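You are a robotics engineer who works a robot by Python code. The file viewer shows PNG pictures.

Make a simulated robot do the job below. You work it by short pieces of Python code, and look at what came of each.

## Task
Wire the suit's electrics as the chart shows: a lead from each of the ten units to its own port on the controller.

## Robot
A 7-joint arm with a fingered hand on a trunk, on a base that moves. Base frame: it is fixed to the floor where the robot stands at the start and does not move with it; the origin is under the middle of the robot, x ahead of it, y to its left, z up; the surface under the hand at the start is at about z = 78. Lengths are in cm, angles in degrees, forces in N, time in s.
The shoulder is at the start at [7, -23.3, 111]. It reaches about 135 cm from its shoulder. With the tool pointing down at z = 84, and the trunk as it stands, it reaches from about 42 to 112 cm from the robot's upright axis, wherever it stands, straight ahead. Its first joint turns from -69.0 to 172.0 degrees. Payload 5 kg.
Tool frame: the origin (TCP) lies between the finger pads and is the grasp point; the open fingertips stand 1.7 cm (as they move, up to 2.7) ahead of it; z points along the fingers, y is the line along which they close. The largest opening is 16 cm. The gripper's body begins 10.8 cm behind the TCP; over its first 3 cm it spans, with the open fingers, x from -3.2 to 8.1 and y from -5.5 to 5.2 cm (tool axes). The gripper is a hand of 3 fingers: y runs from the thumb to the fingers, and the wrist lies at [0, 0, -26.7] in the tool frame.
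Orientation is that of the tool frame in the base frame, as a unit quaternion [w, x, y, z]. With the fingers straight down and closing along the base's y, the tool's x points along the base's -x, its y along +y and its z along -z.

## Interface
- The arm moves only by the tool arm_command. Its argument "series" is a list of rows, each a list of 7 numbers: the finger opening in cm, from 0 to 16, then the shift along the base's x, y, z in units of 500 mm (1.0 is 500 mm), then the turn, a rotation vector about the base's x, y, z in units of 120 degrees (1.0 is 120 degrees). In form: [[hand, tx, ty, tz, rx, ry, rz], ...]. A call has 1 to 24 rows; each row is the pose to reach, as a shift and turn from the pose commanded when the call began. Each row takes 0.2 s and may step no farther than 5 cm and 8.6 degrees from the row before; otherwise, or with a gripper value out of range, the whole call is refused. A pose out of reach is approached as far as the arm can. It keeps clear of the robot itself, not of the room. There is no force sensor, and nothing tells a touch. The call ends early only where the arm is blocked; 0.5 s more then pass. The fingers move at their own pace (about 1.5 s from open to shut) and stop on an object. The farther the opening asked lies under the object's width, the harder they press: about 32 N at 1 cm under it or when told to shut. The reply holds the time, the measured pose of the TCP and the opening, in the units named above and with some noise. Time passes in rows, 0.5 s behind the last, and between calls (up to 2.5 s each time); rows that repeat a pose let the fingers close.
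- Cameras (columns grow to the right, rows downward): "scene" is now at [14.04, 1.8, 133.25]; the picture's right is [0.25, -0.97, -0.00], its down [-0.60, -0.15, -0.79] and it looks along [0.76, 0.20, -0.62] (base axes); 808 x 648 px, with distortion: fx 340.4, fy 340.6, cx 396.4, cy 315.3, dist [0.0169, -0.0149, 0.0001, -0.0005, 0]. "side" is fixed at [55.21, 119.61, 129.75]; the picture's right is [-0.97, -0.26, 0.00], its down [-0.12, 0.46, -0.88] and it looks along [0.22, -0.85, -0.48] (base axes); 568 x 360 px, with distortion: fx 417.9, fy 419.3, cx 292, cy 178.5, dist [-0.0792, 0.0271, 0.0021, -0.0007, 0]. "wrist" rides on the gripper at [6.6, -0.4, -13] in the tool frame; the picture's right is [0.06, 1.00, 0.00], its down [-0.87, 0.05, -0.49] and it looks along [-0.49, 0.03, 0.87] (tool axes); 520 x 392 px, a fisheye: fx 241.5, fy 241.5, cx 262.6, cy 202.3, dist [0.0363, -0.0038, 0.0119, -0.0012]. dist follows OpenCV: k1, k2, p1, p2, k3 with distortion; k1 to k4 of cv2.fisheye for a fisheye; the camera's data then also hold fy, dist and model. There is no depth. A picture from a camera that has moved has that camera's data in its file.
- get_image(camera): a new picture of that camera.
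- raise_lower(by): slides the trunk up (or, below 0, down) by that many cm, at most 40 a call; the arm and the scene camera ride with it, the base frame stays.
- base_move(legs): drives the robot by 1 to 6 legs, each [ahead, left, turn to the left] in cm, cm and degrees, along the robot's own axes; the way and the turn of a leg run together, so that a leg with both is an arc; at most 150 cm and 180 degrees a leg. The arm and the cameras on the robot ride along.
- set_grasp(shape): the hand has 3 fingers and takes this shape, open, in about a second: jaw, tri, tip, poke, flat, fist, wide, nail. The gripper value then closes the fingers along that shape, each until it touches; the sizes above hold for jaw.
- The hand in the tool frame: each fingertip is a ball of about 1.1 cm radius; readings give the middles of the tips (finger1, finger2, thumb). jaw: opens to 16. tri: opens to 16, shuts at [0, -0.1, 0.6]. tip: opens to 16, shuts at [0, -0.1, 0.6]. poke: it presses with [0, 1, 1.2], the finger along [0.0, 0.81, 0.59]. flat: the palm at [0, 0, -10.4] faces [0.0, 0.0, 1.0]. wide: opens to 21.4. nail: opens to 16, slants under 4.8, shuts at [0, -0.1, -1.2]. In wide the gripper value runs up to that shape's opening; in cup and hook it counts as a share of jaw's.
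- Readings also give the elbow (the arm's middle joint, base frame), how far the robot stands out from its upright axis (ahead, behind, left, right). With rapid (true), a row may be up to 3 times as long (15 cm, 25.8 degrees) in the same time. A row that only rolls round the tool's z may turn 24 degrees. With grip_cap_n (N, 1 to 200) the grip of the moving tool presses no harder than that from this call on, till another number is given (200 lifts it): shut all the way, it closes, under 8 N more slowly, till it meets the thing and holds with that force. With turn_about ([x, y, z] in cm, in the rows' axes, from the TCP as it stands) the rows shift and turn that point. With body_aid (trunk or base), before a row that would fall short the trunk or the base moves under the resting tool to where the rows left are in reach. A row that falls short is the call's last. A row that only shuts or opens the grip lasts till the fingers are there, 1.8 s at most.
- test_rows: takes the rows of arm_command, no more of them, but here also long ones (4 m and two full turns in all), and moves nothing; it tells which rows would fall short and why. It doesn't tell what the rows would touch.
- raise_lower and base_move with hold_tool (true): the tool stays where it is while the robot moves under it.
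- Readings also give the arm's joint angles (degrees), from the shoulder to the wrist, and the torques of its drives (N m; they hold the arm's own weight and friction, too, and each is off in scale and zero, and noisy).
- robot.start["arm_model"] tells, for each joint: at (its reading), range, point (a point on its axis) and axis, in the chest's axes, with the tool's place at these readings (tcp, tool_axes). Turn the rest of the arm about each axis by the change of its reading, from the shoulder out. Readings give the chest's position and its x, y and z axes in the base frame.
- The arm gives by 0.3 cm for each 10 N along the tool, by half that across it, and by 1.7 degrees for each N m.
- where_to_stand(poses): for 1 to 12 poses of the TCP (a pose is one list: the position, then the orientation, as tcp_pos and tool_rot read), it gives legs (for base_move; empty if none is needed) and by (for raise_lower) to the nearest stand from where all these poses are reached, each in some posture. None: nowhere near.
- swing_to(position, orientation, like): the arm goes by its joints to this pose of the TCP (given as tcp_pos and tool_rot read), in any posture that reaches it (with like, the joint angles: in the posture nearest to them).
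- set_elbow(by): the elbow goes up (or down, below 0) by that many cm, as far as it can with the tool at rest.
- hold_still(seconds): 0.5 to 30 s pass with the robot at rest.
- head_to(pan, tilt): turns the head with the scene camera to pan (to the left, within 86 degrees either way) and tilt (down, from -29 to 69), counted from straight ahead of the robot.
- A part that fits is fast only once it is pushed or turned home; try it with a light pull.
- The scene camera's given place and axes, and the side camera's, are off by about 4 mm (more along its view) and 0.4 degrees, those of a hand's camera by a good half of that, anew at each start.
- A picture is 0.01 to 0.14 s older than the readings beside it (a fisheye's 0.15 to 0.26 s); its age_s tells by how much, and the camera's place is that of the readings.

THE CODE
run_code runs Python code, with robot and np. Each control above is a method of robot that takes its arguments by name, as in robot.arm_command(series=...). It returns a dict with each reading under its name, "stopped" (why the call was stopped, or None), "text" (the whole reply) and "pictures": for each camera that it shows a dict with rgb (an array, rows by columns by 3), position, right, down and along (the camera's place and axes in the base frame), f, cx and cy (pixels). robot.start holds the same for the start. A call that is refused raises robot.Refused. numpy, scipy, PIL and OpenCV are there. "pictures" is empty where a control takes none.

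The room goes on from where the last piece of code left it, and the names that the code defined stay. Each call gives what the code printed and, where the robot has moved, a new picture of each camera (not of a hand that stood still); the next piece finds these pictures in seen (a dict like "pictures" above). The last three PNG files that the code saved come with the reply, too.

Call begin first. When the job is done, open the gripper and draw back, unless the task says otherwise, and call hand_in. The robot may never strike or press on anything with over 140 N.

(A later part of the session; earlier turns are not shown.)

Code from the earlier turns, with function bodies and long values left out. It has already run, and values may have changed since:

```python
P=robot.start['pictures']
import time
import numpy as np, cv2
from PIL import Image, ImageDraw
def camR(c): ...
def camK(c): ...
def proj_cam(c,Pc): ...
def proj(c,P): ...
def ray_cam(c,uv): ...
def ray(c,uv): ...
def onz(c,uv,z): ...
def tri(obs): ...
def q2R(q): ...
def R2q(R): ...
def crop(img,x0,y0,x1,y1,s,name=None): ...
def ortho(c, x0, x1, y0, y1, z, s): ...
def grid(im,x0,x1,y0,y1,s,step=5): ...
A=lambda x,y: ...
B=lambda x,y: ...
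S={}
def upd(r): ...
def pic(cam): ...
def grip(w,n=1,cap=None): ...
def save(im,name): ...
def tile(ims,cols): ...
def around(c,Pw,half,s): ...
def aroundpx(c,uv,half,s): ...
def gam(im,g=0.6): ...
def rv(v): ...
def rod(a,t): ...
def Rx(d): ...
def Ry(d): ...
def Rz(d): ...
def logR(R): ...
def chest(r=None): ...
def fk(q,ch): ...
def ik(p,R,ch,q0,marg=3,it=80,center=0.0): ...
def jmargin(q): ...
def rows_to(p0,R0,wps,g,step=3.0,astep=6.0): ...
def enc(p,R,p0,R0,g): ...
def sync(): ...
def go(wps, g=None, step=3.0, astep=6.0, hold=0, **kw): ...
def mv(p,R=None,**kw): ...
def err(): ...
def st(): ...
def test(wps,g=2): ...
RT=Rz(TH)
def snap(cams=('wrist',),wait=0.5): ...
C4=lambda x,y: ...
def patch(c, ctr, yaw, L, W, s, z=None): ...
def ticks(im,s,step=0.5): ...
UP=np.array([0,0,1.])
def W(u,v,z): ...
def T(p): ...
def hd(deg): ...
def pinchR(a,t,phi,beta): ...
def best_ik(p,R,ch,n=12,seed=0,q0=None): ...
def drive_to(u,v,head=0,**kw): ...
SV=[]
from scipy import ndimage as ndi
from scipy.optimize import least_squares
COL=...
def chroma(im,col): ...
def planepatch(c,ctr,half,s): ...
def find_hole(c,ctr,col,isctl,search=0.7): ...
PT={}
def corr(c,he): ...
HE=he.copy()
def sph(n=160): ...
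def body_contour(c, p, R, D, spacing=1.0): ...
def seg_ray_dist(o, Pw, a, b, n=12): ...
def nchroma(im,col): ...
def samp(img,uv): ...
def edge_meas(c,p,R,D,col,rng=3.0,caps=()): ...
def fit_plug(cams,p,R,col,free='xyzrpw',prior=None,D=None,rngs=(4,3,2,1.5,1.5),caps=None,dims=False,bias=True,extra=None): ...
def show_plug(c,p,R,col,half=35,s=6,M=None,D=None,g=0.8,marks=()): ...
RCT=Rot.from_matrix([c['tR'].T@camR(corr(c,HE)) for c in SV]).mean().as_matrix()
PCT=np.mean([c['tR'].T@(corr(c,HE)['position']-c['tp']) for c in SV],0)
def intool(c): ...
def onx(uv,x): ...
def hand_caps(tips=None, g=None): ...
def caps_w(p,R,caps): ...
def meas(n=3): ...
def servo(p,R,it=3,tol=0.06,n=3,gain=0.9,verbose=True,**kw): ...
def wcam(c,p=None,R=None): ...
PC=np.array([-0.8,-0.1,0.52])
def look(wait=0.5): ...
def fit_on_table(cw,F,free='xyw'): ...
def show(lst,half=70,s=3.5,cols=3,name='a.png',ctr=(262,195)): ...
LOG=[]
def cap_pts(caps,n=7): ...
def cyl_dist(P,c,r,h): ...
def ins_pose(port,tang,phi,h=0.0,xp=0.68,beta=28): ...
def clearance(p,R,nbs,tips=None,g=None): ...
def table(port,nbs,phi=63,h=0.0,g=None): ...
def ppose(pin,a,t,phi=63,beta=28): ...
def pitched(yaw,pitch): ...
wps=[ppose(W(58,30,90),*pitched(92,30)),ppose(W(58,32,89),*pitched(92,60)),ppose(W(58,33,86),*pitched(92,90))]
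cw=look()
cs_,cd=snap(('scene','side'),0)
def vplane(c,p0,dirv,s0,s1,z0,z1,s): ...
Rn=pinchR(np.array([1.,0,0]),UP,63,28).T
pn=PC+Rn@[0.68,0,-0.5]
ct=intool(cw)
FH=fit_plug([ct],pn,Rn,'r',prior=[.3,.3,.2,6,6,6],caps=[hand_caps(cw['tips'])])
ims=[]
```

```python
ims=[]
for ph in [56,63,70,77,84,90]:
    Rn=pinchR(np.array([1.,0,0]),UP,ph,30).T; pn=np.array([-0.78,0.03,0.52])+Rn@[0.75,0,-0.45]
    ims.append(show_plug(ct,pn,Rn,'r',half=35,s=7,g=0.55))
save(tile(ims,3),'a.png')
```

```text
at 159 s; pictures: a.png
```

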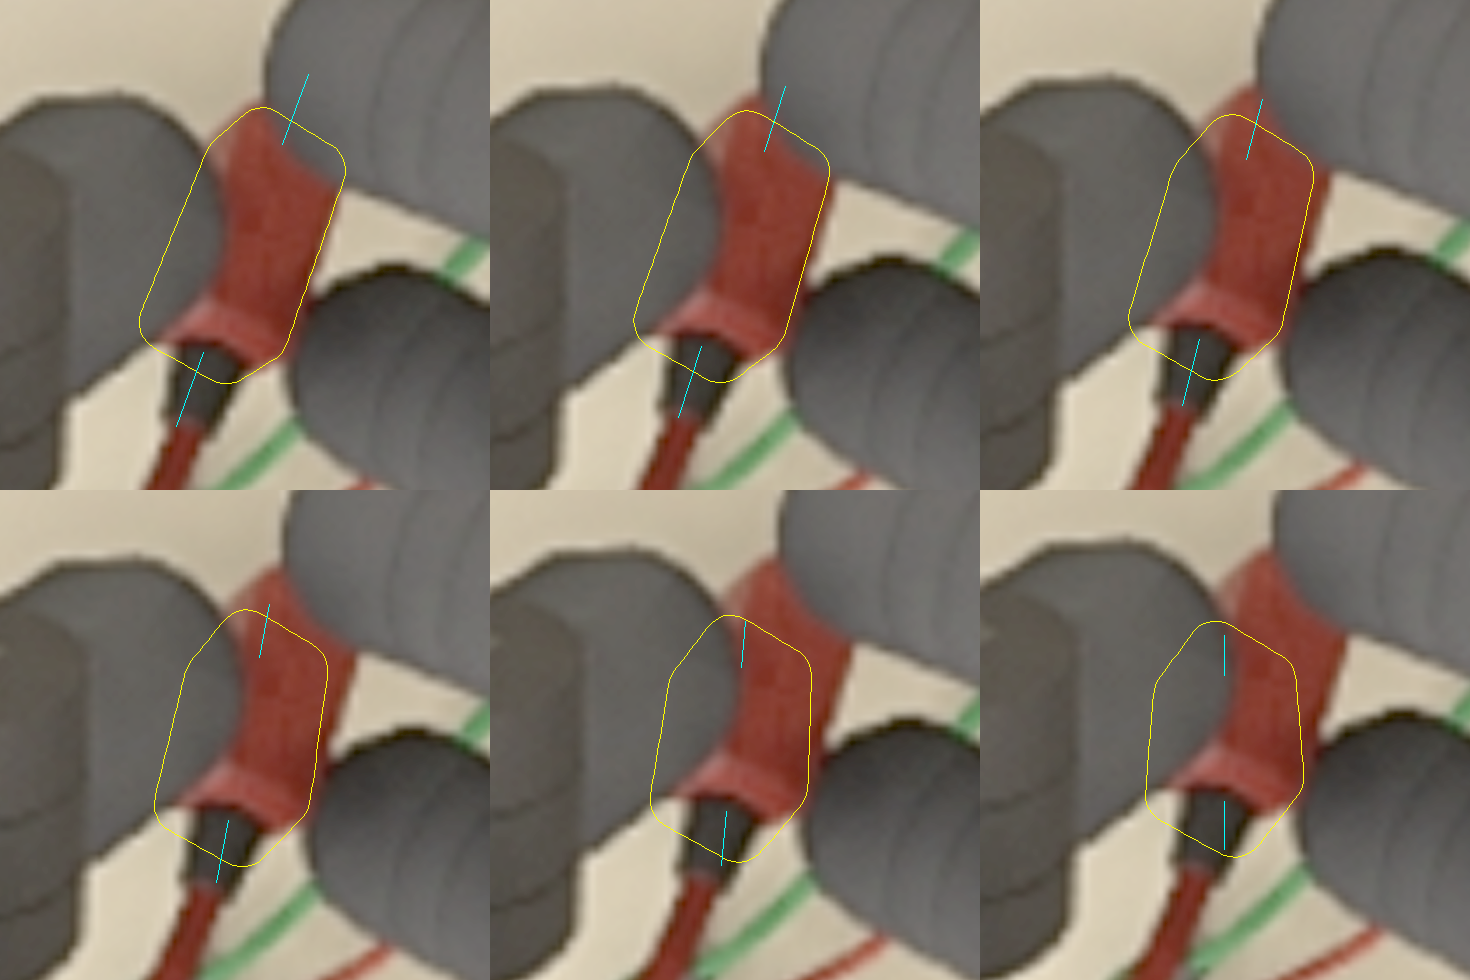

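```python
def disc_center(c,ctr,col):
    im,UU,VV=planepatch(c,ctr,2.0,20); ch=chroma(im,col); ref=np.percentile(ch[np.hypot(UU,VV)<1.0],70)
    if ref<18: return None
    m=ndi.binary_fill_holes(ch>ref*0.5); lab,n=ndi.label(m); k=lab[40,40]
    if k==0: return None
    d=lab==k; A=d.sum()/400
    if not 4.0<A<5.9 or d[0].any() or d[-1].any() or d[:,0].any() or d[:,-1].any(): return None
    o=np.array([UU[d].mean(),VV[d].mean()]); rr=np.hypot(UU-o[0],VV-o[1])
    if rr[d].max()>1.48: return None
    return proj(c,np.array(ctr)+RT@np.r_[o,0])[0]
def localize(c,sp=0.07,sr=0.08,skip=(),rounds=2,discs=False,verbose=False):
    c0=c; x=np.zeros(6)
    for rnd in range(rounds):
        c=corr(c0,x); X=[];U=[];nm=[]
        for k in PT:
            if k in skip or k in FILLED: continue
            uv=(disc_center(c,W(*PT[k]),COL[k]) if k[0]=='p' else None) if discs else find_hole(c,W(*PT[k]),COL[k],k[0]=='p')
            if uv is not None: X.append(W(*PT[k])); U.append(uv); nm.append(k)
        if not X: c['nl']=0; return c
        X=np.array(X);U=np.array(U)
        s=least_squares(lambda x:np.r_[((proj(corr(c0,x),X)-U)/0.15).ravel(),x/[sp,sp,sp,sr,sr,sr]],x,loss='soft_l1'); x=s.x
    c=corr(c0,x); c['nl']=len(X); c['lx']=x; c['lrms']=float(np.sqrt(np.mean((proj(c,X)-U)**2)))
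    if verbose: print('loc',nm,x,round(c['lrms'],2))
    return c
FILLED=set()
sd_=P['side']; g0=corr(sd_,np.zeros(6))
# coarse shift first
uvs=np.array([B(478,423),B(766,510),B(535,370),B(814,449),B(1022,407),B(847,686),B(214,469),B(473,264)]); ks=['p1','p5','p6','p10','speaker','batt','glove','sound']
X=np.array([W(*PT[k]) for k in ks])
s=least_squares(lambda x:np.r_[((proj(corr(sd_,x),X)-uvs)/0.3).ravel(),x/[1.2,1.2,1.2,.6,.6,.6]],np.zeros(6)); print(s.x,np.abs(s.fun[:16]).max()*.3)
SIDE=localize(corr(cd,s.x),sp=.1,sr=.1,discs=True,verbose=True)
print(T(SIDE['position']))
t0=time.time()
def stand(u,v,z,h): return (W(u,v,z),RT@Rz(h))
for stn in [(0,70,111,0),(5,70,100,0),(0,95,111,0),(0,95,111,-25),(5,115,111,-30),(5,115,125,-45),(5,45,105,20)]:
    ch=stand(*stn); row=[]
    for tang in [180,135,90,45,0,-45,-90,-135]:
        b=best_ik(*ins_pose('p3',tang,63),ch,n=4); row.append('  --' if b is None else '%4d'%b[0])
    for yw,pos in [(90,(62,35)),(-90,(70,40)),(-60,(70,40)),(0,(96,74))]:
        b=best_ik(*ppose(W(*pos,79.7),hd(yw),UP,60),ch,n=5); row.append('   --' if b is None else '%5d'%b[0])
    print(stn,''.join(row))
print(time.time()-t0)
```

```text
[ 0.26  0.61  0.39  0.06 -0.16  0.23] 0.22312883474012324
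loc ['p1', 'p6', 'p2', 'p7', 'p3', 'p8', 'p4', 'p9', 'p5', 'p10'] [ 0.   -0.01 -0.03 -0.02  0.   -0.01] 0.04
[ 34.48 126.94 129.05]
(0, 70, 111, 0)   12   7   3   3  16  24  23  19   33   --   --   27
(5, 70, 100, 0)   12   8   3   4  20  29  21  15   26   --   --   14
(0, 95, 111, 0)    8   6   3  --  10  11  18  15    3   --    3    7
(0, 95, 111, -25)   16  10   4   3   3  23  32  23   22   --    6   14
(5, 115, 111, -30)   16  10   5   3  --  16  27  21    3   --    6    7
(5, 115, 125, -45)   21  11   4  --  --  11  24  27   --   11   38    4
(5, 45, 105, 20)   10   5   3   3  22  31  21  16    6   --   --    4
19.46566390991211
at 159 s; pictures: none, as the robot has not moved
```

```python
def vp(u,v,z,tang,phi=58): return ppose(W(u,v,z),-UP,hd(tang),phi)
wps=[vp(59,28,98,110),vp(60,24,108,140),vp(61.5,28,111,175),vp(62,36,111,180)]
print(test(wps,0.5))
go(wps,step=2.5,astep=6); st(); upd(robot.hold_still(seconds=2))
cw=look(); cs_,cd=snap(('scene','side'),0)
Image.fromarray(gam(aroundpx(cw,(269,196),30,12),0.5)).save('a.png')
```

```text
every row is in reach
fingertips at the last pose, as now bent (base frame): [[65.0, 25.8, 109.6], [67.4, 27.1, 110.7], [66.7, 24.0, 110.9]]
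t 164.3 p [ 66.31  25.34 111.17] err [0.17 0.2  0.13] [-0.01  0.09 -0.19] q [ 157.    58.  -122.1  135.6  -76.6   11.1   45.8] g 0.57
at 168 s; pictures: scene, wrist, side, a.png
```

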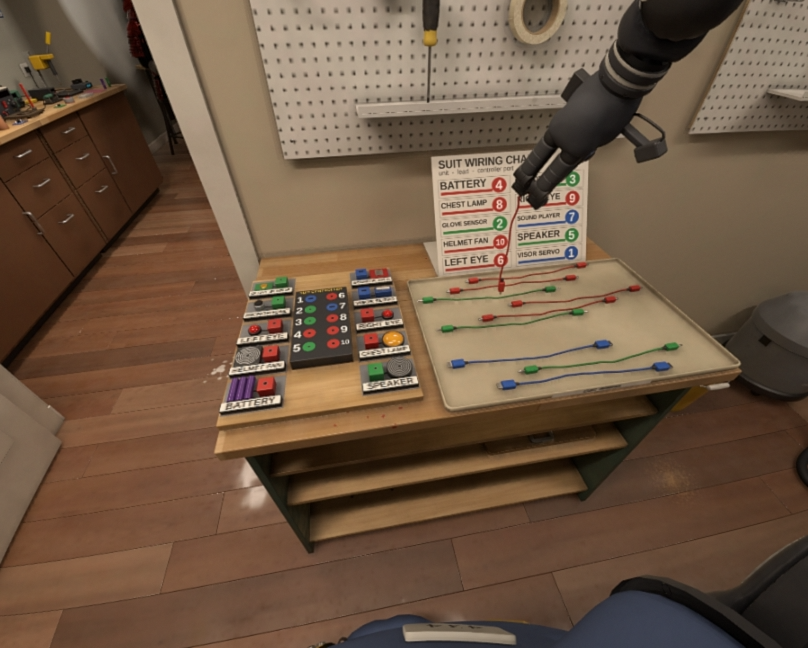

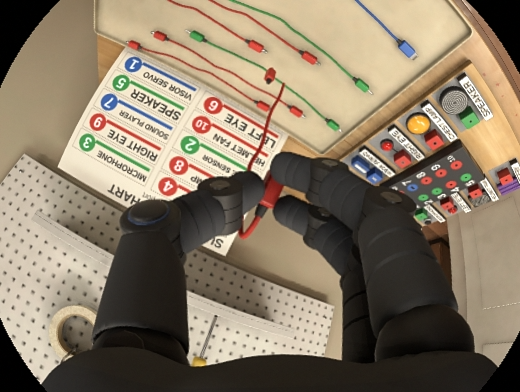

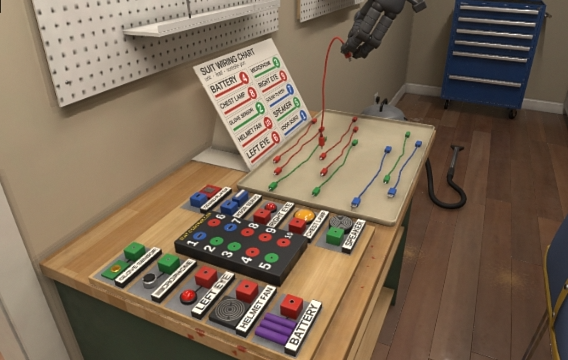

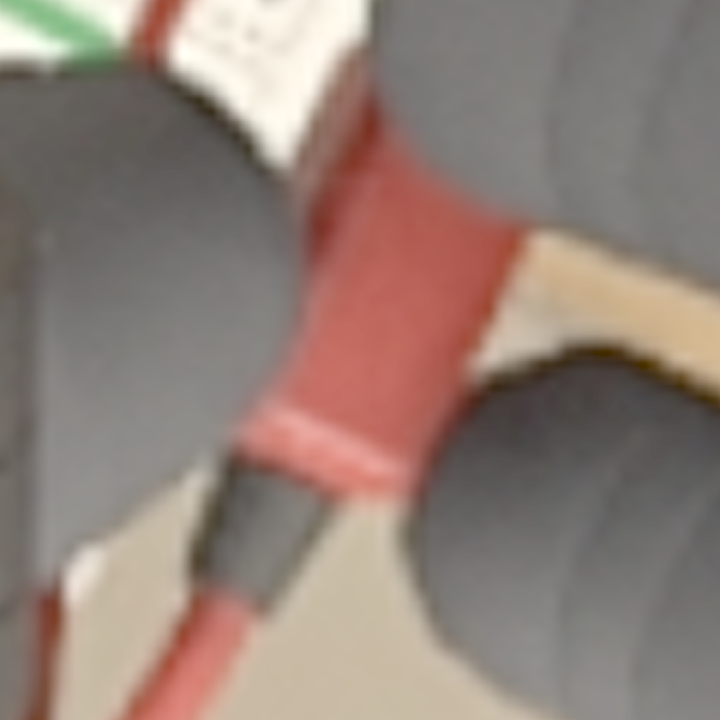

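```python
def sidecam(c):
    c2=dict(c)
    for k in('position','right','down','along'): c2[k]=SIDE[k]
    return c2
def zoomw(c,g=0.5,half=30,s=8,ctr=(269,196)):
    im=Image.fromarray(gam(aroundpx(c,ctr,half,s),g)); d=ImageDraw.Draw(im,'RGBA'); n=int(2*half*s)
    for k in range(0,n,5*s): d.line([(k,0),(k,n)],fill=(0,255,255,50)); d.line([(0,k),(n,k)],fill=(0,255,255,50))
    return im
ims=[zoomw(cw)]; ims2=[gam(around(sidecam(cd),S['mp'],24,10),0.7)]
upd(robot.hold_still(seconds=10)); cw=look(); ims.append(zoomw(cw)); ims2.append(gam(around(sidecam(pic('side')),S['mp'],24,10),0.7))
grip(0.0,3,cap=20); cw=look(); print(S['tips'].tolist(),S['r']['grip_width']); ims.append(zoomw(cw)); ims2.append(gam(around(sidecam(pic('side')),S['mp'],24,10),0.7))
save(tile(ims+ims2,3),'a.png')
```

```text
[[1.51, 0.31, 0.16], [-1.49, 1.59, 0.73], [-0.02, -0.91, 0.32]] 0.34
at 183 s; pictures: scene, wrist, side, a.png
```

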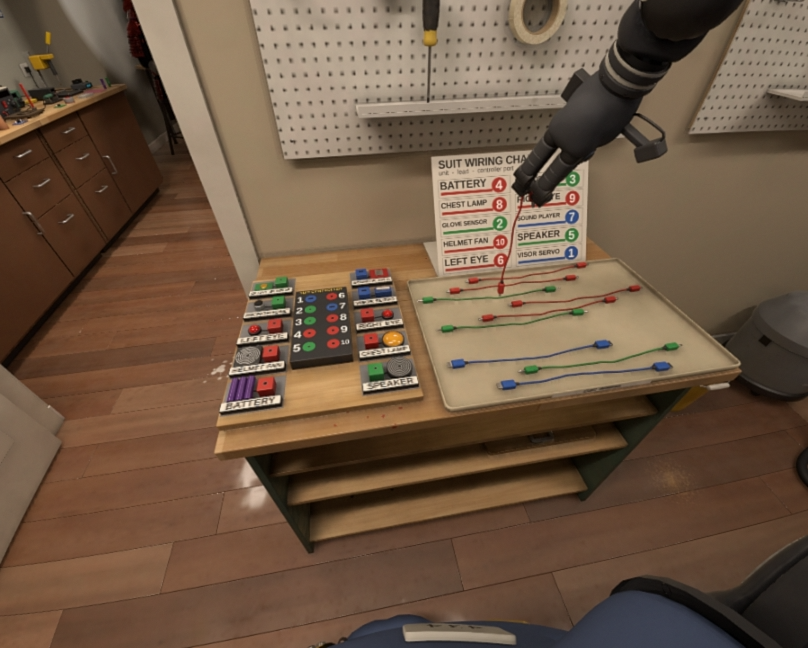

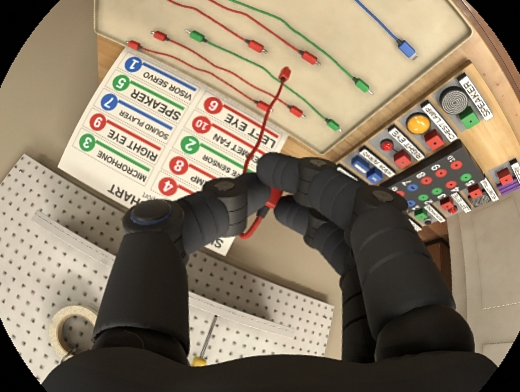

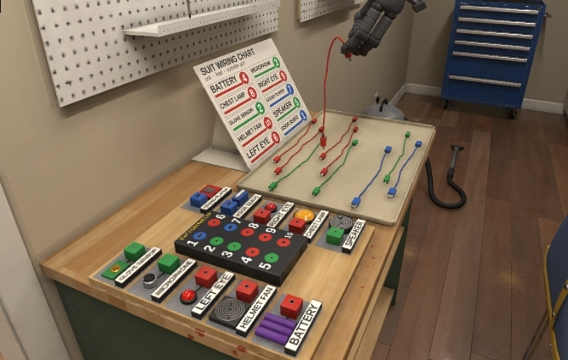

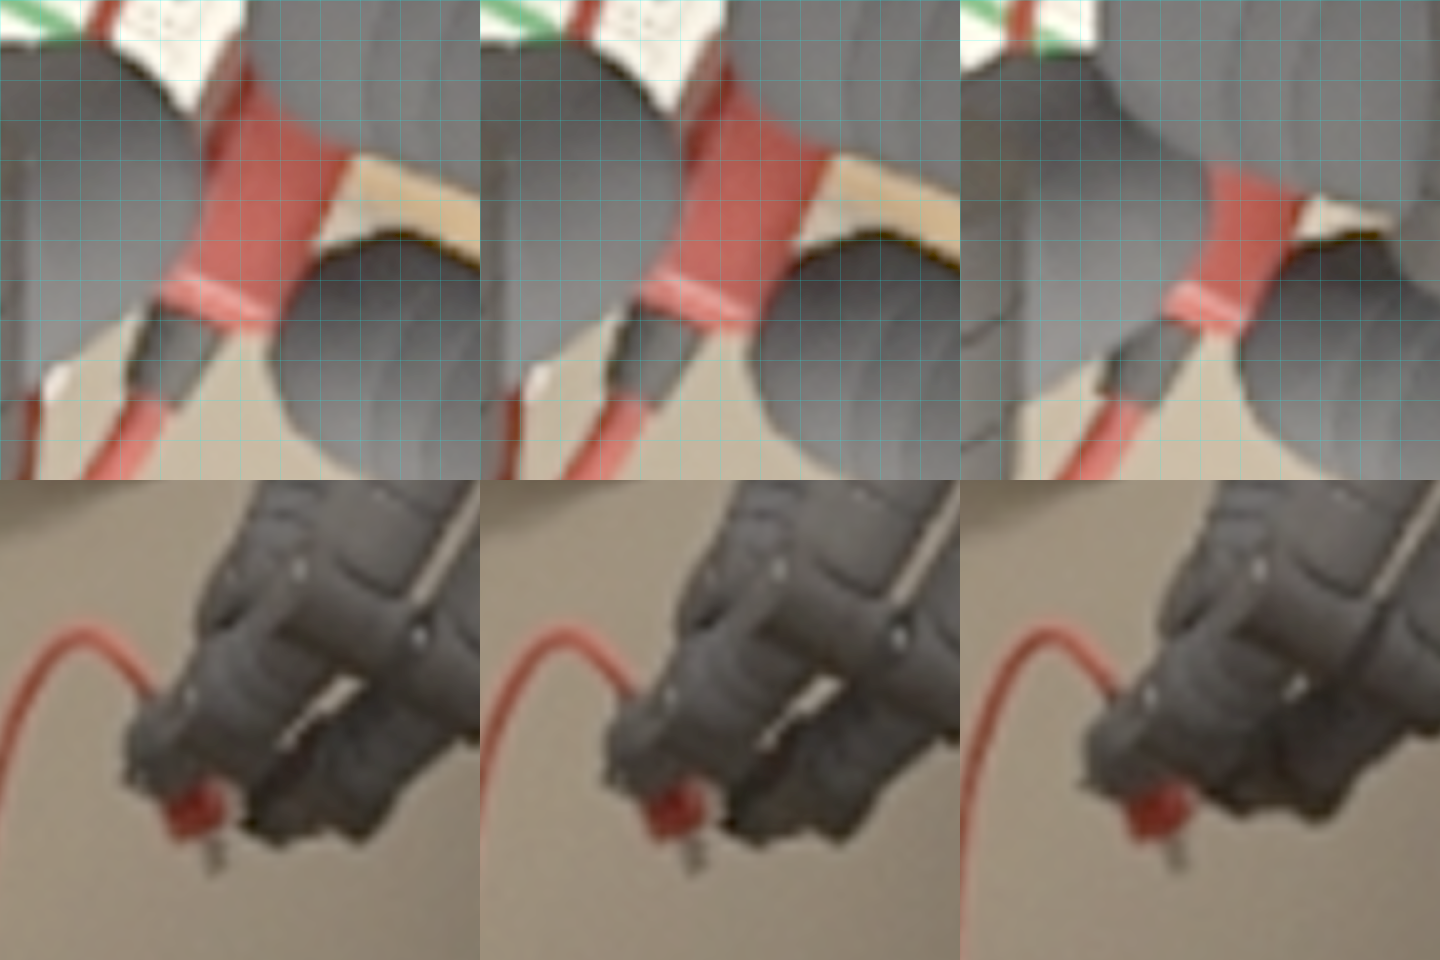

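```python
def ortho_t(c,u0,u1,v0,v1,z,s):
    H=int((u1-u0)*s); Wd=int((v1-v0)*s)
    U=u1-(np.arange(H)+.5)/s; Vv=v1-(np.arange(Wd)+.5)/s
    UU,VV=np.meshgrid(U,Vv,indexing='ij'); Pw=np.stack([UU.ravel(),VV.ravel(),np.full(UU.size,z)],1)@RT.T
    uv=proj(c,Pw).astype(np.float32)
    return cv2.remap(c['rgb'],uv[:,0].reshape(H,Wd),uv[:,1].reshape(H,Wd),cv2.INTER_CUBIC)
def top(c,u0,u1,v0,v1,z,s,step=5): return grid(ortho_t(c,u0,u1,v0,v1,z,s),u0,u1,v0,v1,s,step)
SL=[localize(corr(c,HE)) for c in SV]
save(tile([top(SL[7],50,68,48,70,82.1,36,1),top(SL[8],62,80,48,70,82.1,36,1),top(SL[7],50,68,44,66,79.5,36,1),top(SL[8],62,80,44,66,79.5,36,1)],2),'a.png')
cs_,cd=snap(('scene','side'),0); cd=sidecam(cd)
save(tile([gam(around(cs_,S['mp'],24,14),0.6),gam(around(cd,S['mp'],24,14),0.7)],2),'b.png')
```

```text
at 184 s; pictures: a.png, b.png
```

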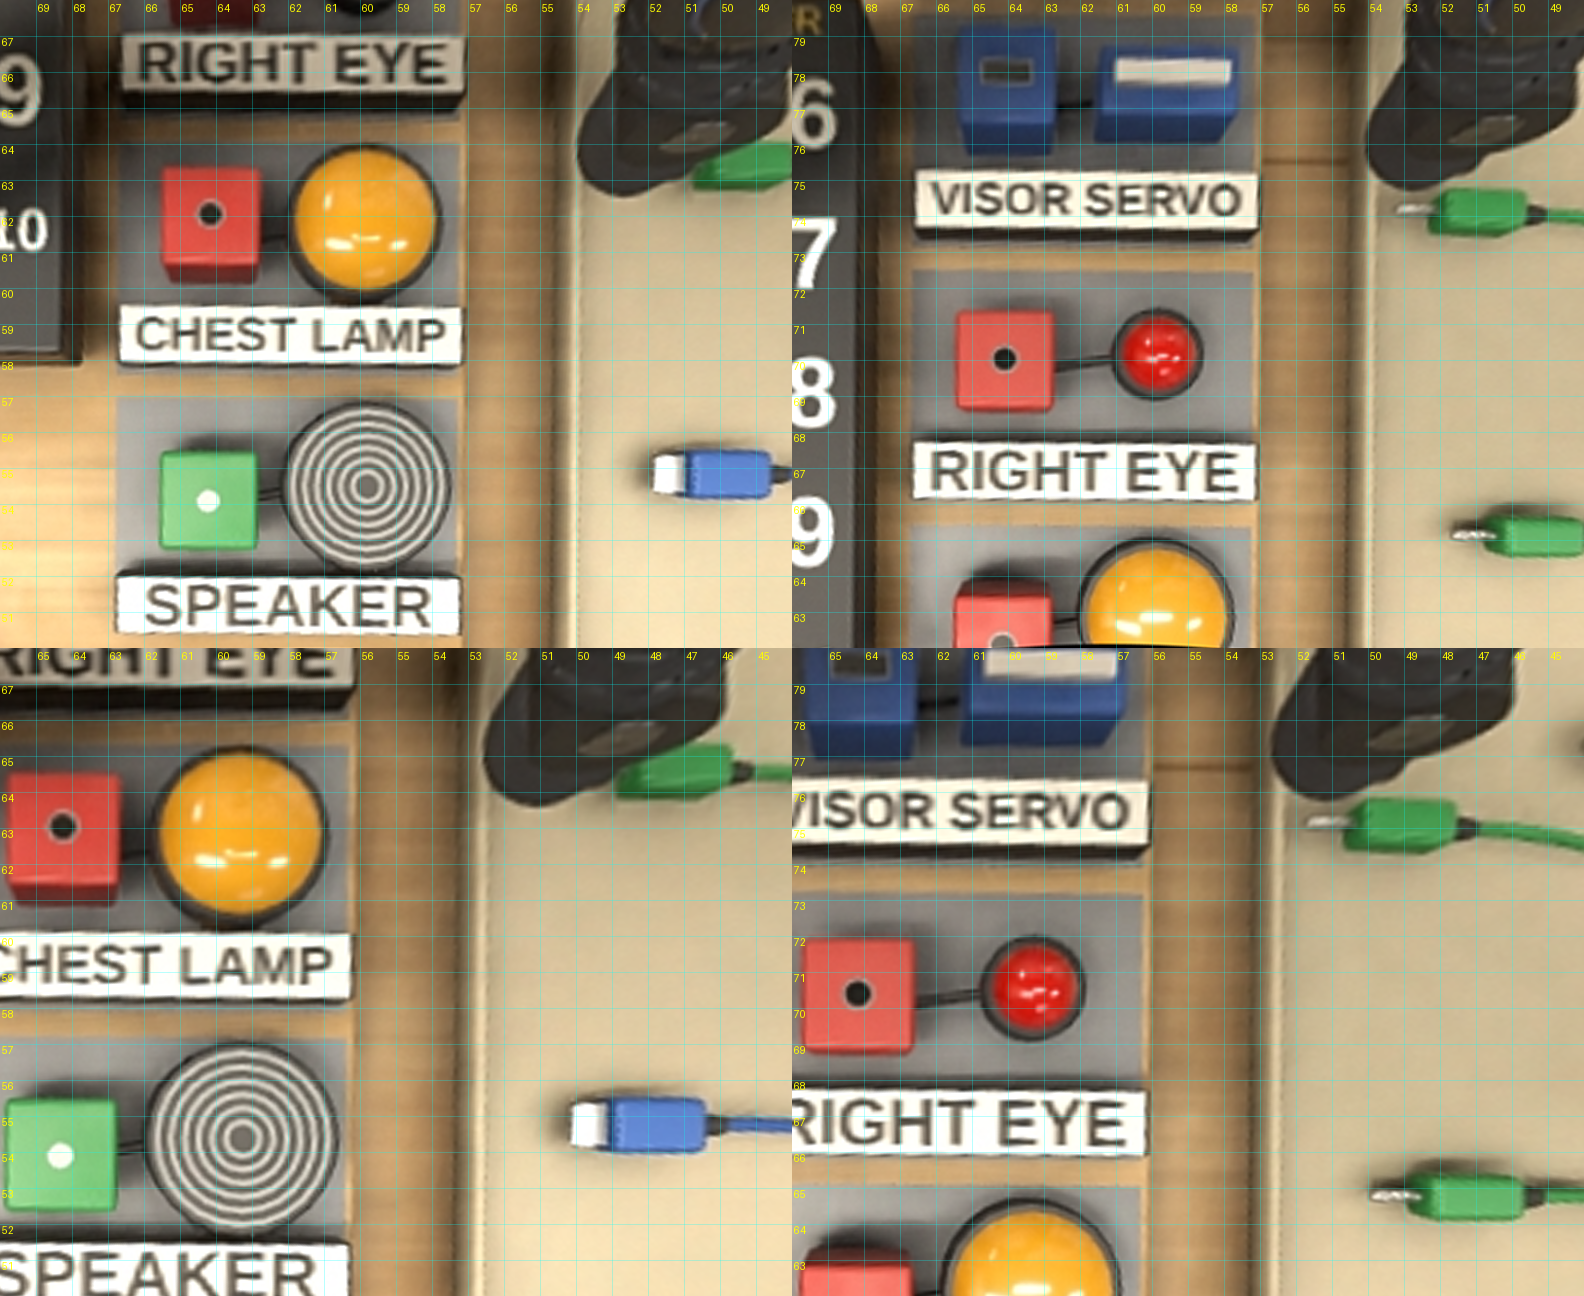

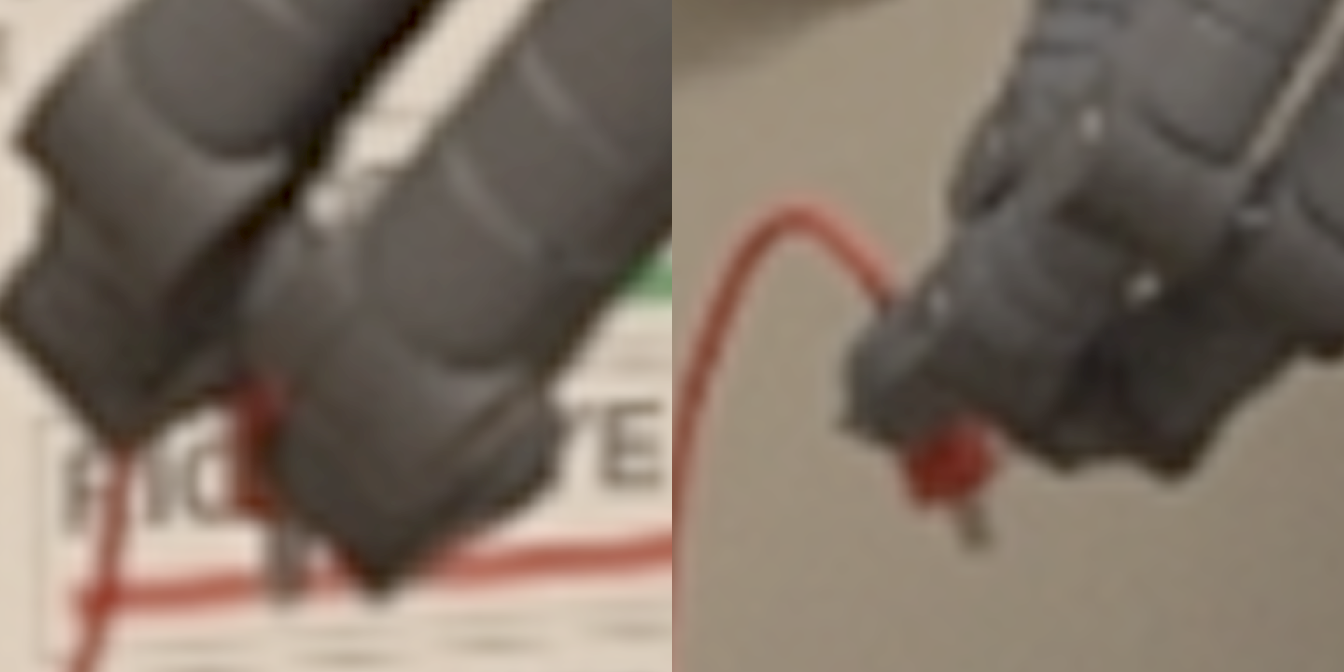

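```python
def px_from_crop(c,Pw,half,s,xy): return proj(c,Pw)[0]-half+(np.array(xy,float)+.5)/s
uv_s=px_from_crop(cs_,S['mp'],24,14,(287,598)); uv_d=px_from_crop(cd,S['mp'],24,14,(979-672,545))
cs2=localize(cs_,sp=.5,sr=.4,discs=True,verbose=True,rounds=3)
X,e=tri([(cs2,uv_s),(cd,uv_d)]); print(T(X),e)
tipT=S['mR'].T@(X-S['mp']); print('tip in tool',tipT)
tp=S['tips']; n_=tp[1]-tp[2]; dist=np.linalg.norm(n_); n_/=dist; pc=tp[2]+n_*(dist/2+0.07); print('n',n_,dist,'pinch',pc)
d=tipT-pc; print('along n',d@n_,'len',np.linalg.norm(d))
m_=np.cross(n_,[0,0,1.]); m_/=np.linalg.norm(m_); z_=np.cross(m_,n_); print('angle',np.degrees(np.arctan2(d@z_,d@m_)))
X2,e=tri([(cs2,(501,289.5)),(cd,(323.5,140))]); print('tail',T(X2),e,'pinch',T(S['mp']+S['mR']@pc))
```

```text
[ 61.76  35.28 107.7 ] [0.4910630656855816, 0.3404178297329956]
tip in tool [1.51 0.1  3.14]
n [-0.5   0.85  0.14] 2.9289930010158782 pinch [-0.79  0.4   0.53]
along n -1.0447017869751232 len 3.489283340693974
angle 56.56869011714752
tail [67.97 33.46 86.09] [1.3143695822215318, 1.1200867606159874] pinch [ 61.98  36.62 110.92]
at 184 s; pictures: none, as the robot has not moved
```

```python
def coarse_shift(c,rng=3.0,s=8):
    # correlate an expected colour map of discs and cubes with the picture
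    im=ortho_t(c,48-rng,92+rng,58-rng,90+rng,82.3,s); H,Wd=int(44*s),int(32*s)
    tot=0
    for col in 'rgb':
        tm=np.zeros((H,Wd),np.float32)
        for k,p in PT.items():
            if COL[k]==col and k[0]=='p': cv2.circle(tm,(int((90-p[1])*s),int((92-p[0])*s)),int(1.25*s),1,-1)
        tm=cv2.GaussianBlur(tm,(0,0),1.5)-cv2.GaussianBlur(tm,(0,0),7)
        tot=tot+cv2.matchTemplate(np.clip(chroma(im,col)-(25 if col=='r' else 0),0,60),tm,cv2.TM_CCORR)
    y,x=np.unravel_index(tot.argmax(),tot.shape); return np.array([rng-y/s,rng-x/s,0])
def shifted(c,d):
    c2=dict(c); c2['position']=c['position']-RT@d; return c2
d=coarse_shift(cs_); print(d)
cs2=localize(shifted(cs_,d),sp=.5,sr=.4,discs=True,verbose=True,rounds=3)
save(top(cs2,48,92,45,92,82.5,20),'a.png')
```

```text
[ 0.   -0.88  0.  ]
loc ['p1', 'p6', 'p2', 'p7', 'p3', 'p8', 'p4', 'p9', 'p5', 'p10'] [ 0.26  0.07 -0.05  0.14 -0.21  0.01] 0.05
at 184 s; pictures: a.png
```

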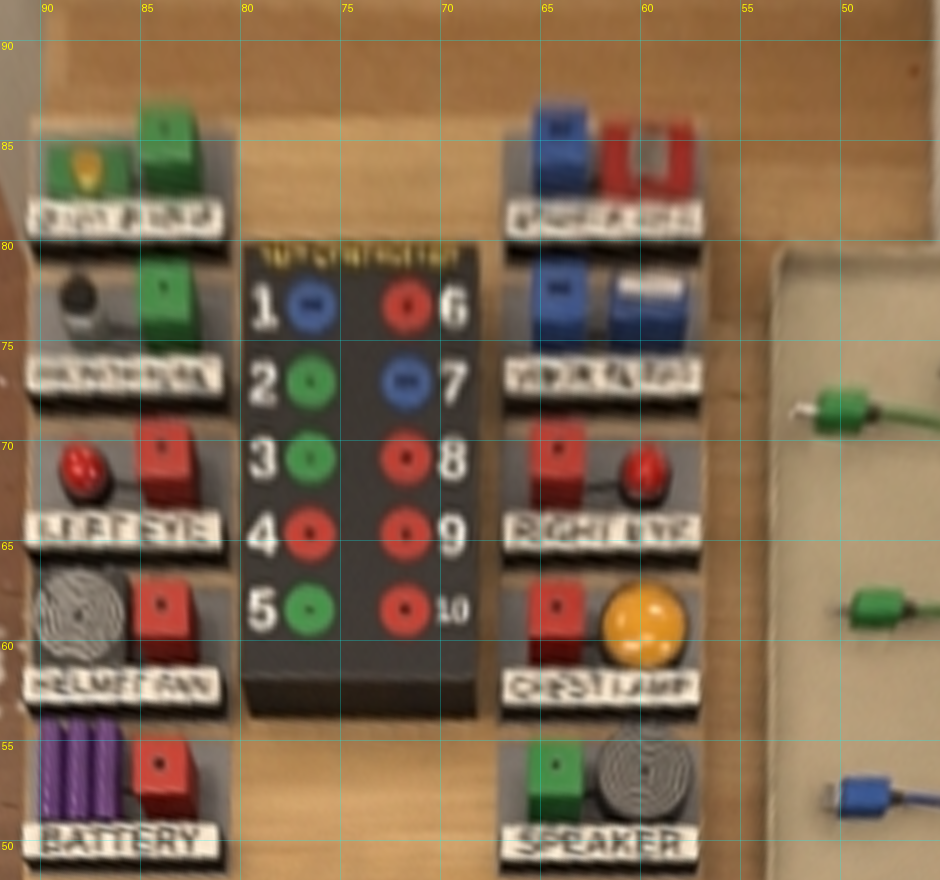

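```python
wps=[vp(54,34,110,180,62),vp(54,35,105,180,62),vp(55,40,100,180,64),vp(57,50,95,180,66),vp(62,61,91,180,70),vp(64.5,64.2,89,180,72)]
print(test(wps,0))
go(wps,step=1.5,astep=5); st()
def views(n=('scene','side')):
    cw=look(); cs_,cd=snap(('scene','side'),0); cd=sidecam(cd)
    cs_=localize(shifted(cs_,S.get('scs',np.array([0,-0.88,0]))),sp=.5,sr=.4,discs=True,rounds=2)
    return cw,cs_,cd
def tool_from(cw):
    R=camR(cw)@RCT.T; return cw['position']-R@PCT,R
cw,cs_,cd=views(); cw=localize(cw,verbose=True); print(cs_['nl'])
tp_,tR_=tool_from(cw)
save(tile([gam(around(cs_,tp_,24,14),0.6),gam(around(cd,tp_,24,14),0.7)],2),'b.png'); save(zoomw(cw),'a.png')
```

```text
would fall short: row 2, 3, 4, 5 (row 2: joint 1, 4 at its end (1 is at the shoulder); short by 2.2 cm and 0.0 degrees; another posture of the arm reaches the last pose; with body_aid the robot looks for a place from which the rows are in reach)
fingertips at the last pose, as now bent (base frame): [[72.0, 52.4, 88.4], [74.5, 54.5, 88.7], [73.7, 51.7, 89.0]]
t 188.2 p [ 59.35  27.44 106.36] err [-13.95 -25.1   17.1 ] [-1.51 -8.64 -0.05] q [ 169.2   54.8 -136.6  143.9  -67.8   15.5   52.3] g 0.16
10
at 190 s; pictures: scene, wrist, side, b.png, a.png
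```

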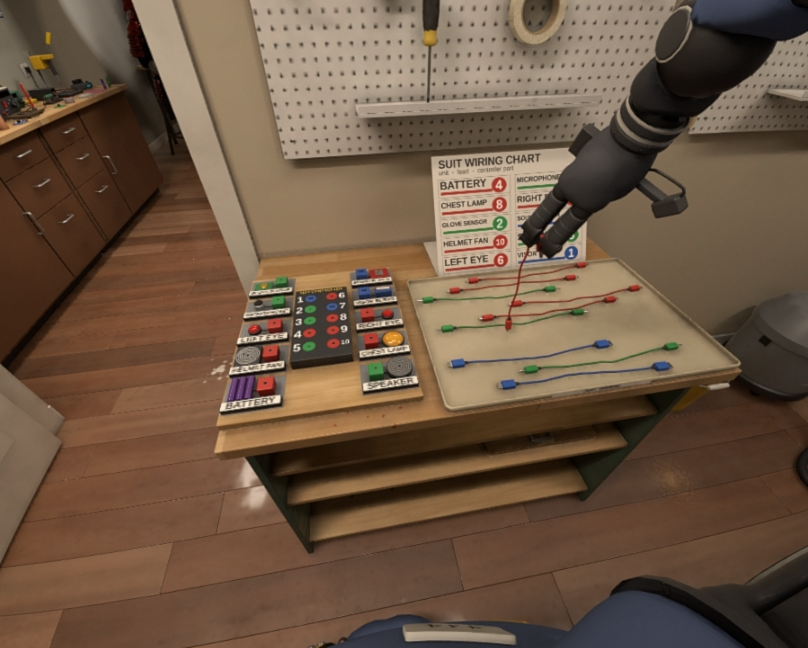

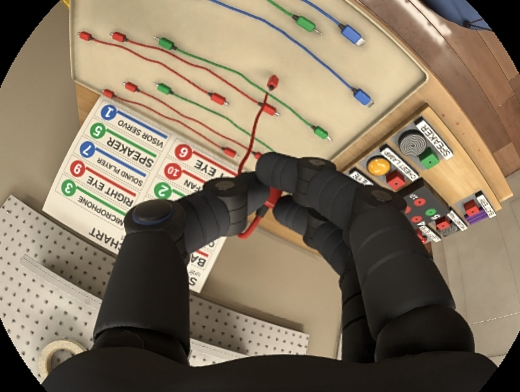

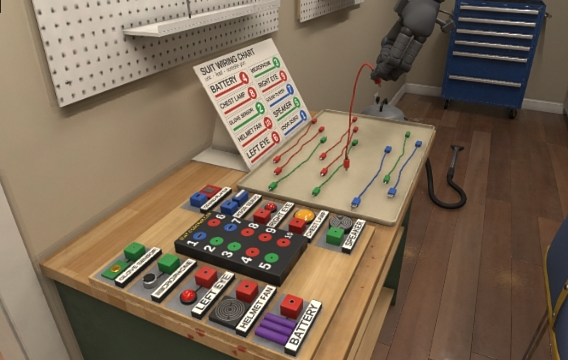

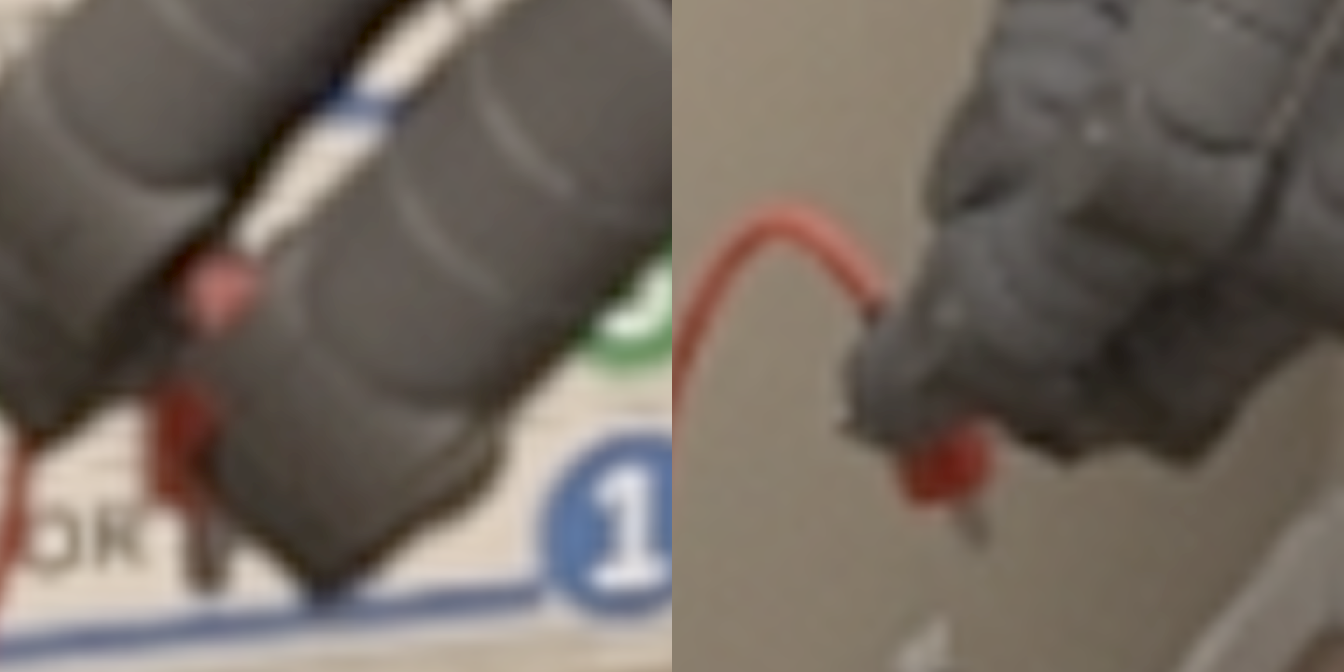

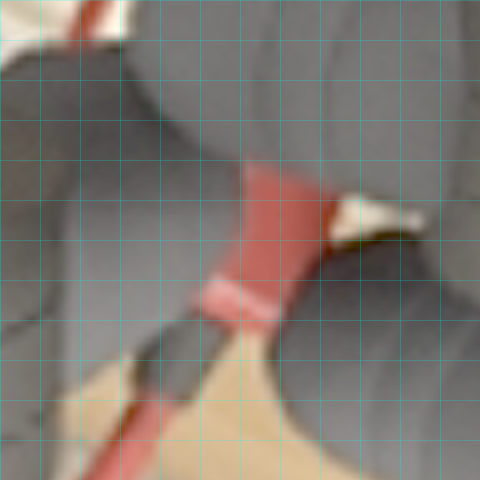

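```python
lib9=r'''
def go(wps,g=None,step=3.0,astep=6.0,hold=0,check=True,**kw):
    if g is None: g=S['g']
    wps=[(np.array(p,float),R if R is not None else S['cR']) for p,R in wps]
    big=any(np.linalg.norm(p-S['cp'])>3 or np.linalg.norm(logR(R@S['cR'].T))>0.1 for p,R in wps)
    if check and big:
        tx=test(wps,g)
        if not tx.startswith('every'): raise RuntimeError('unreachable: '+tx[:330])
    S['g']=g
    rows=rows_to(S['cp'],S['cR'],wps,g,step,astep); rows+= [rows[-1]]*hold
    while rows:
        n=24 if len(rows)<=24 else 20
        part=rows[:n]; rows=rows[n:]
        r=upd(robot.arm_command(series=[enc(p,R,S['cp'],S['cR'],g) for p,R in part],**kw))
        S['cp'],S['cR']=part[-1]
        if r['stopped'] or np.linalg.norm(S['p']-S['cp'])>1.5 or np.linalg.norm(err()[1])>5:
            print(r['text'][:700]); sync(); S['off']=np.zeros(3); raise RuntimeError('stopped or short: '+str(r['stopped']))
    return r
'''
open('lib9.py','w').write(lib9); exec(lib9)
sync(); print(S['r']['fingertips'])
r=drive_to(-14,68,0,hold_tool=True); st()
r=upd(robot.raise_lower(by=10,hold_tool=True)); sync(); st(); print(T(S['p']),T(r['elbow']))
print(test(wps[1:],0))
```

```text
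[[1.45, 0.26, 0.29], [-1.5, 1.56, 0.68], [0.07, -0.99, 0.44]]
base [-14.75  67.6    0.  ] 0.09999999999999964 tcp [ 53.74  36.87 106.29]
t 195.7 p [ 59.09  27.49 106.29] err [0. 0. 0.] [0. 0. 0.] q [ 157.3   47.8 -137.5  128.1  -62.4   11.1   44. ] g 0.1
t 198.0 p [ 59.07  27.49 106.29] err [0. 0. 0.] [0. 0. 0.] q [ 149.8   48.7 -140.3  132.1  -58.4    0.3   46. ] g 0.1
[ 53.72  36.86 106.29] [ 14.51   3.72 152.29]
every row is in reach
fingertips at the last pose, as now bent (base frame): [[71.8, 52.2, 88.6], [74.3, 54.3, 88.8], [73.6, 51.5, 89.0]]
at 198 s; pictures: scene, wrist, side
```

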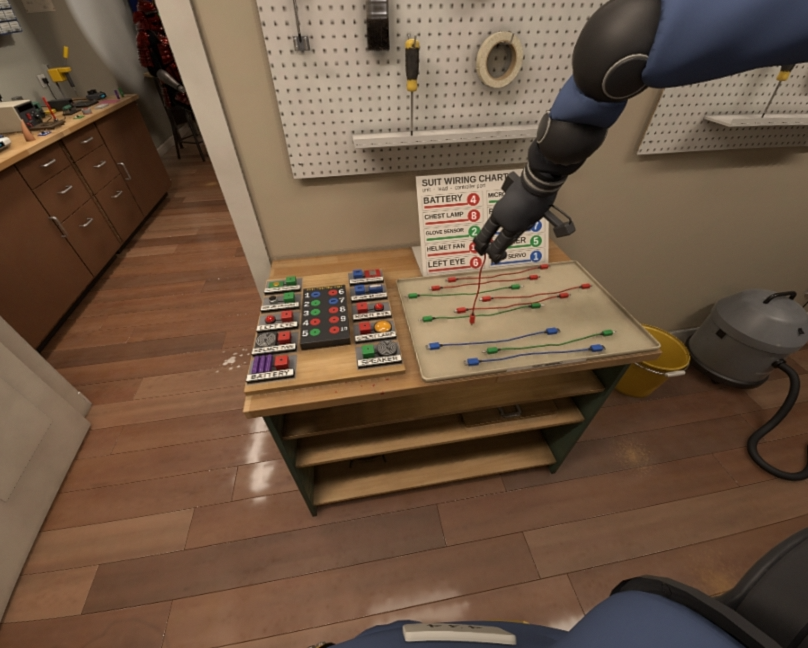

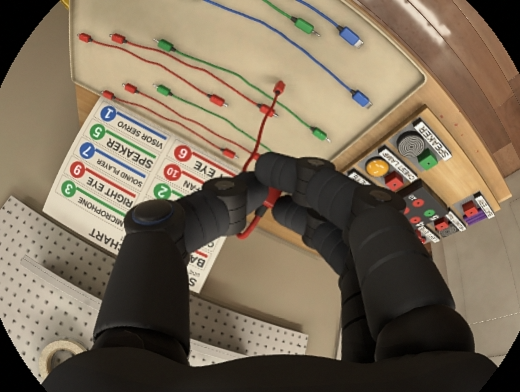

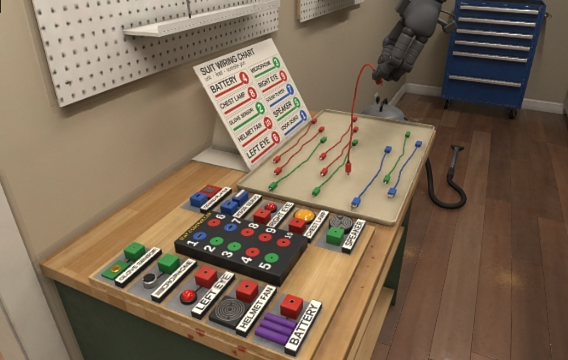

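```python
go(wps[1:],step=1.5,astep=5); st()
def views():
    cw=look(); cs_,cd=snap(('scene','side'),0); cd=sidecam(cd)
    cs_=localize(shifted(cs_,coarse_shift(cs_)),sp=.5,sr=.4,discs=True,rounds=2)
    return cw,cs_,cd
cw,cs_,cd=views(); d=coarse_shift(cw); print(d); cwl=localize(shifted(cw,d),sp=.3,sr=.3,verbose=True); print(cs_['nl'],T(cwl['position']-cw['position']),np.degrees(logR(camR(cwl)@camR(cw).T)))
tp_,tR_=tool_from(cwl)
save(tile([gam(around(cs_,tp_,24,14),0.6),gam(around(cd,tp_,24,14),0.7)],2),'b.png'); save(zoomw(cw),'a.png')
```

```text
t 205.1 p [73.19 52.66 89.25] err [-0.11  0.12 -0.01] [ 0.   -0.34 -0.2 ] q [ 116.2   21.2 -121.2  111.2  -61.1   -3.2   59.6] g 0.1
[0.25 0.25 0.  ]
loc ['p1', 'p6', 'p10', 'fan', 'chest', 'batt', 'speaker'] [ 0.09  0.19  0.31 -0.03 -0.06  0.01] 0.03
9 [ 0.02 -0.   -0.09] [-0.02 -0.05 -0.05]
at 206 s; pictures: scene, wrist, side, b.png, a.png
```

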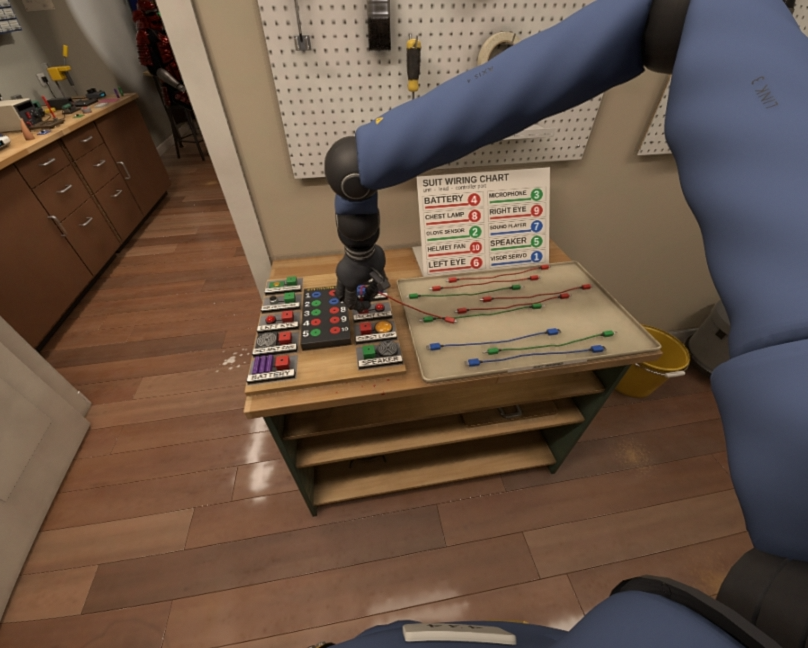

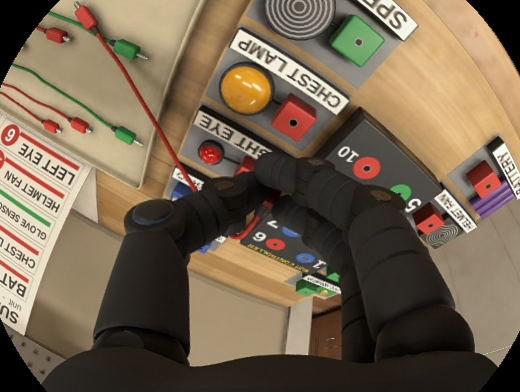

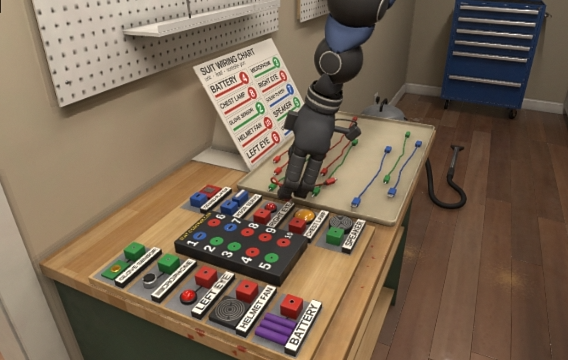

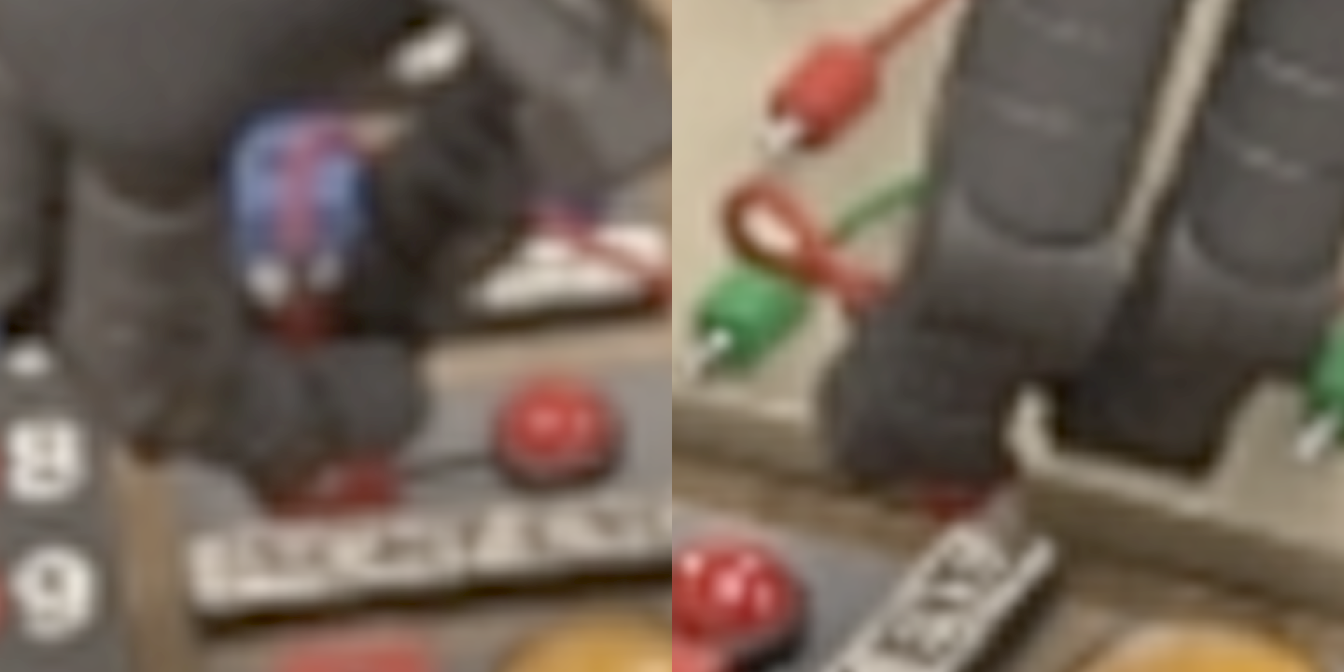

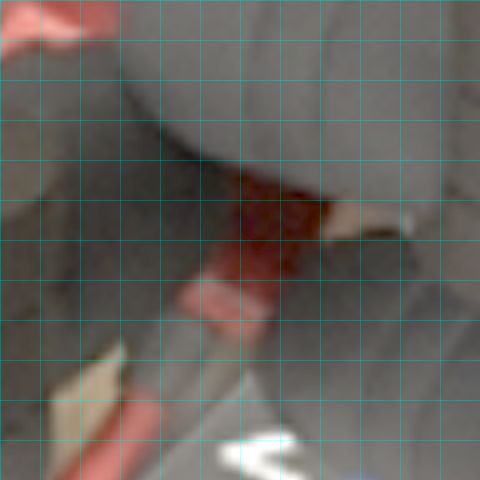

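```python
PV=[]
for tang in [-140,-95,-50]:
    go([vp(60,58,93,tang,60)],step=2,astep=6); cw=look(1.0); cd=sidecam(pic('side')); cwl=localize(cw,verbose=True)
    tp_,tR_=tool_from(cwl); cs_=pic('scene'); cs_=localize(shifted(cs_,coarse_shift(cs_)),sp=.5,sr=.4,discs=True)
    PV.append((tp_,tR_,cd,cwl,cs_)); print(S['tips'].tolist(),S['q'])
save(tile([gam(around(v[2],v[0],16,15),0.7) for v in PV]+[gam(around(v[4],v[0],16,15),0.7) for v in PV]+[zoomw(v[3]) for v in PV],3),'a.png')
```

```text
loc ['visor', 'reye', 'speaker'] [-0.04 -0.02  0.08  0.   -0.02 -0.01] 0.05
[[1.53, 0.16, 0.14], [-1.59, 1.39, 0.62], [0.08, -1.17, 0.37]] [ 119.8   42.3 -124.   124.4  -44.2   -8.5   10.4]
loc ['p7', 'sound', 'visor', 'reye', 'chest'] [-0.04 -0.11 -0.    0.08 -0.   -0.02] 0.05
[[1.49, 0.03, 0.25], [-1.59, 1.39, 0.62], [-0.05, -1.03, 0.49]] [ 116.7   44.2 -123.3  111.7  -40.    20.9  -40. ]
loc ['p1', 'p2', 'p7', 'p3', 'p8', 'p4', 'p9', 'p10', 'reye', 'chest'] [-0.08 -0.04 -0.14  0.13 -0.02  0.04] 0.06
[[1.49, 0.03, 0.25], [-1.59, 1.39, 0.62], [-0.05, -1.03, 0.49]] [ 116.    31.9 -126.4   95.4  -50.4   47.1  -88.2]
at 215 s; pictures: scene, wrist, side, a.png
```

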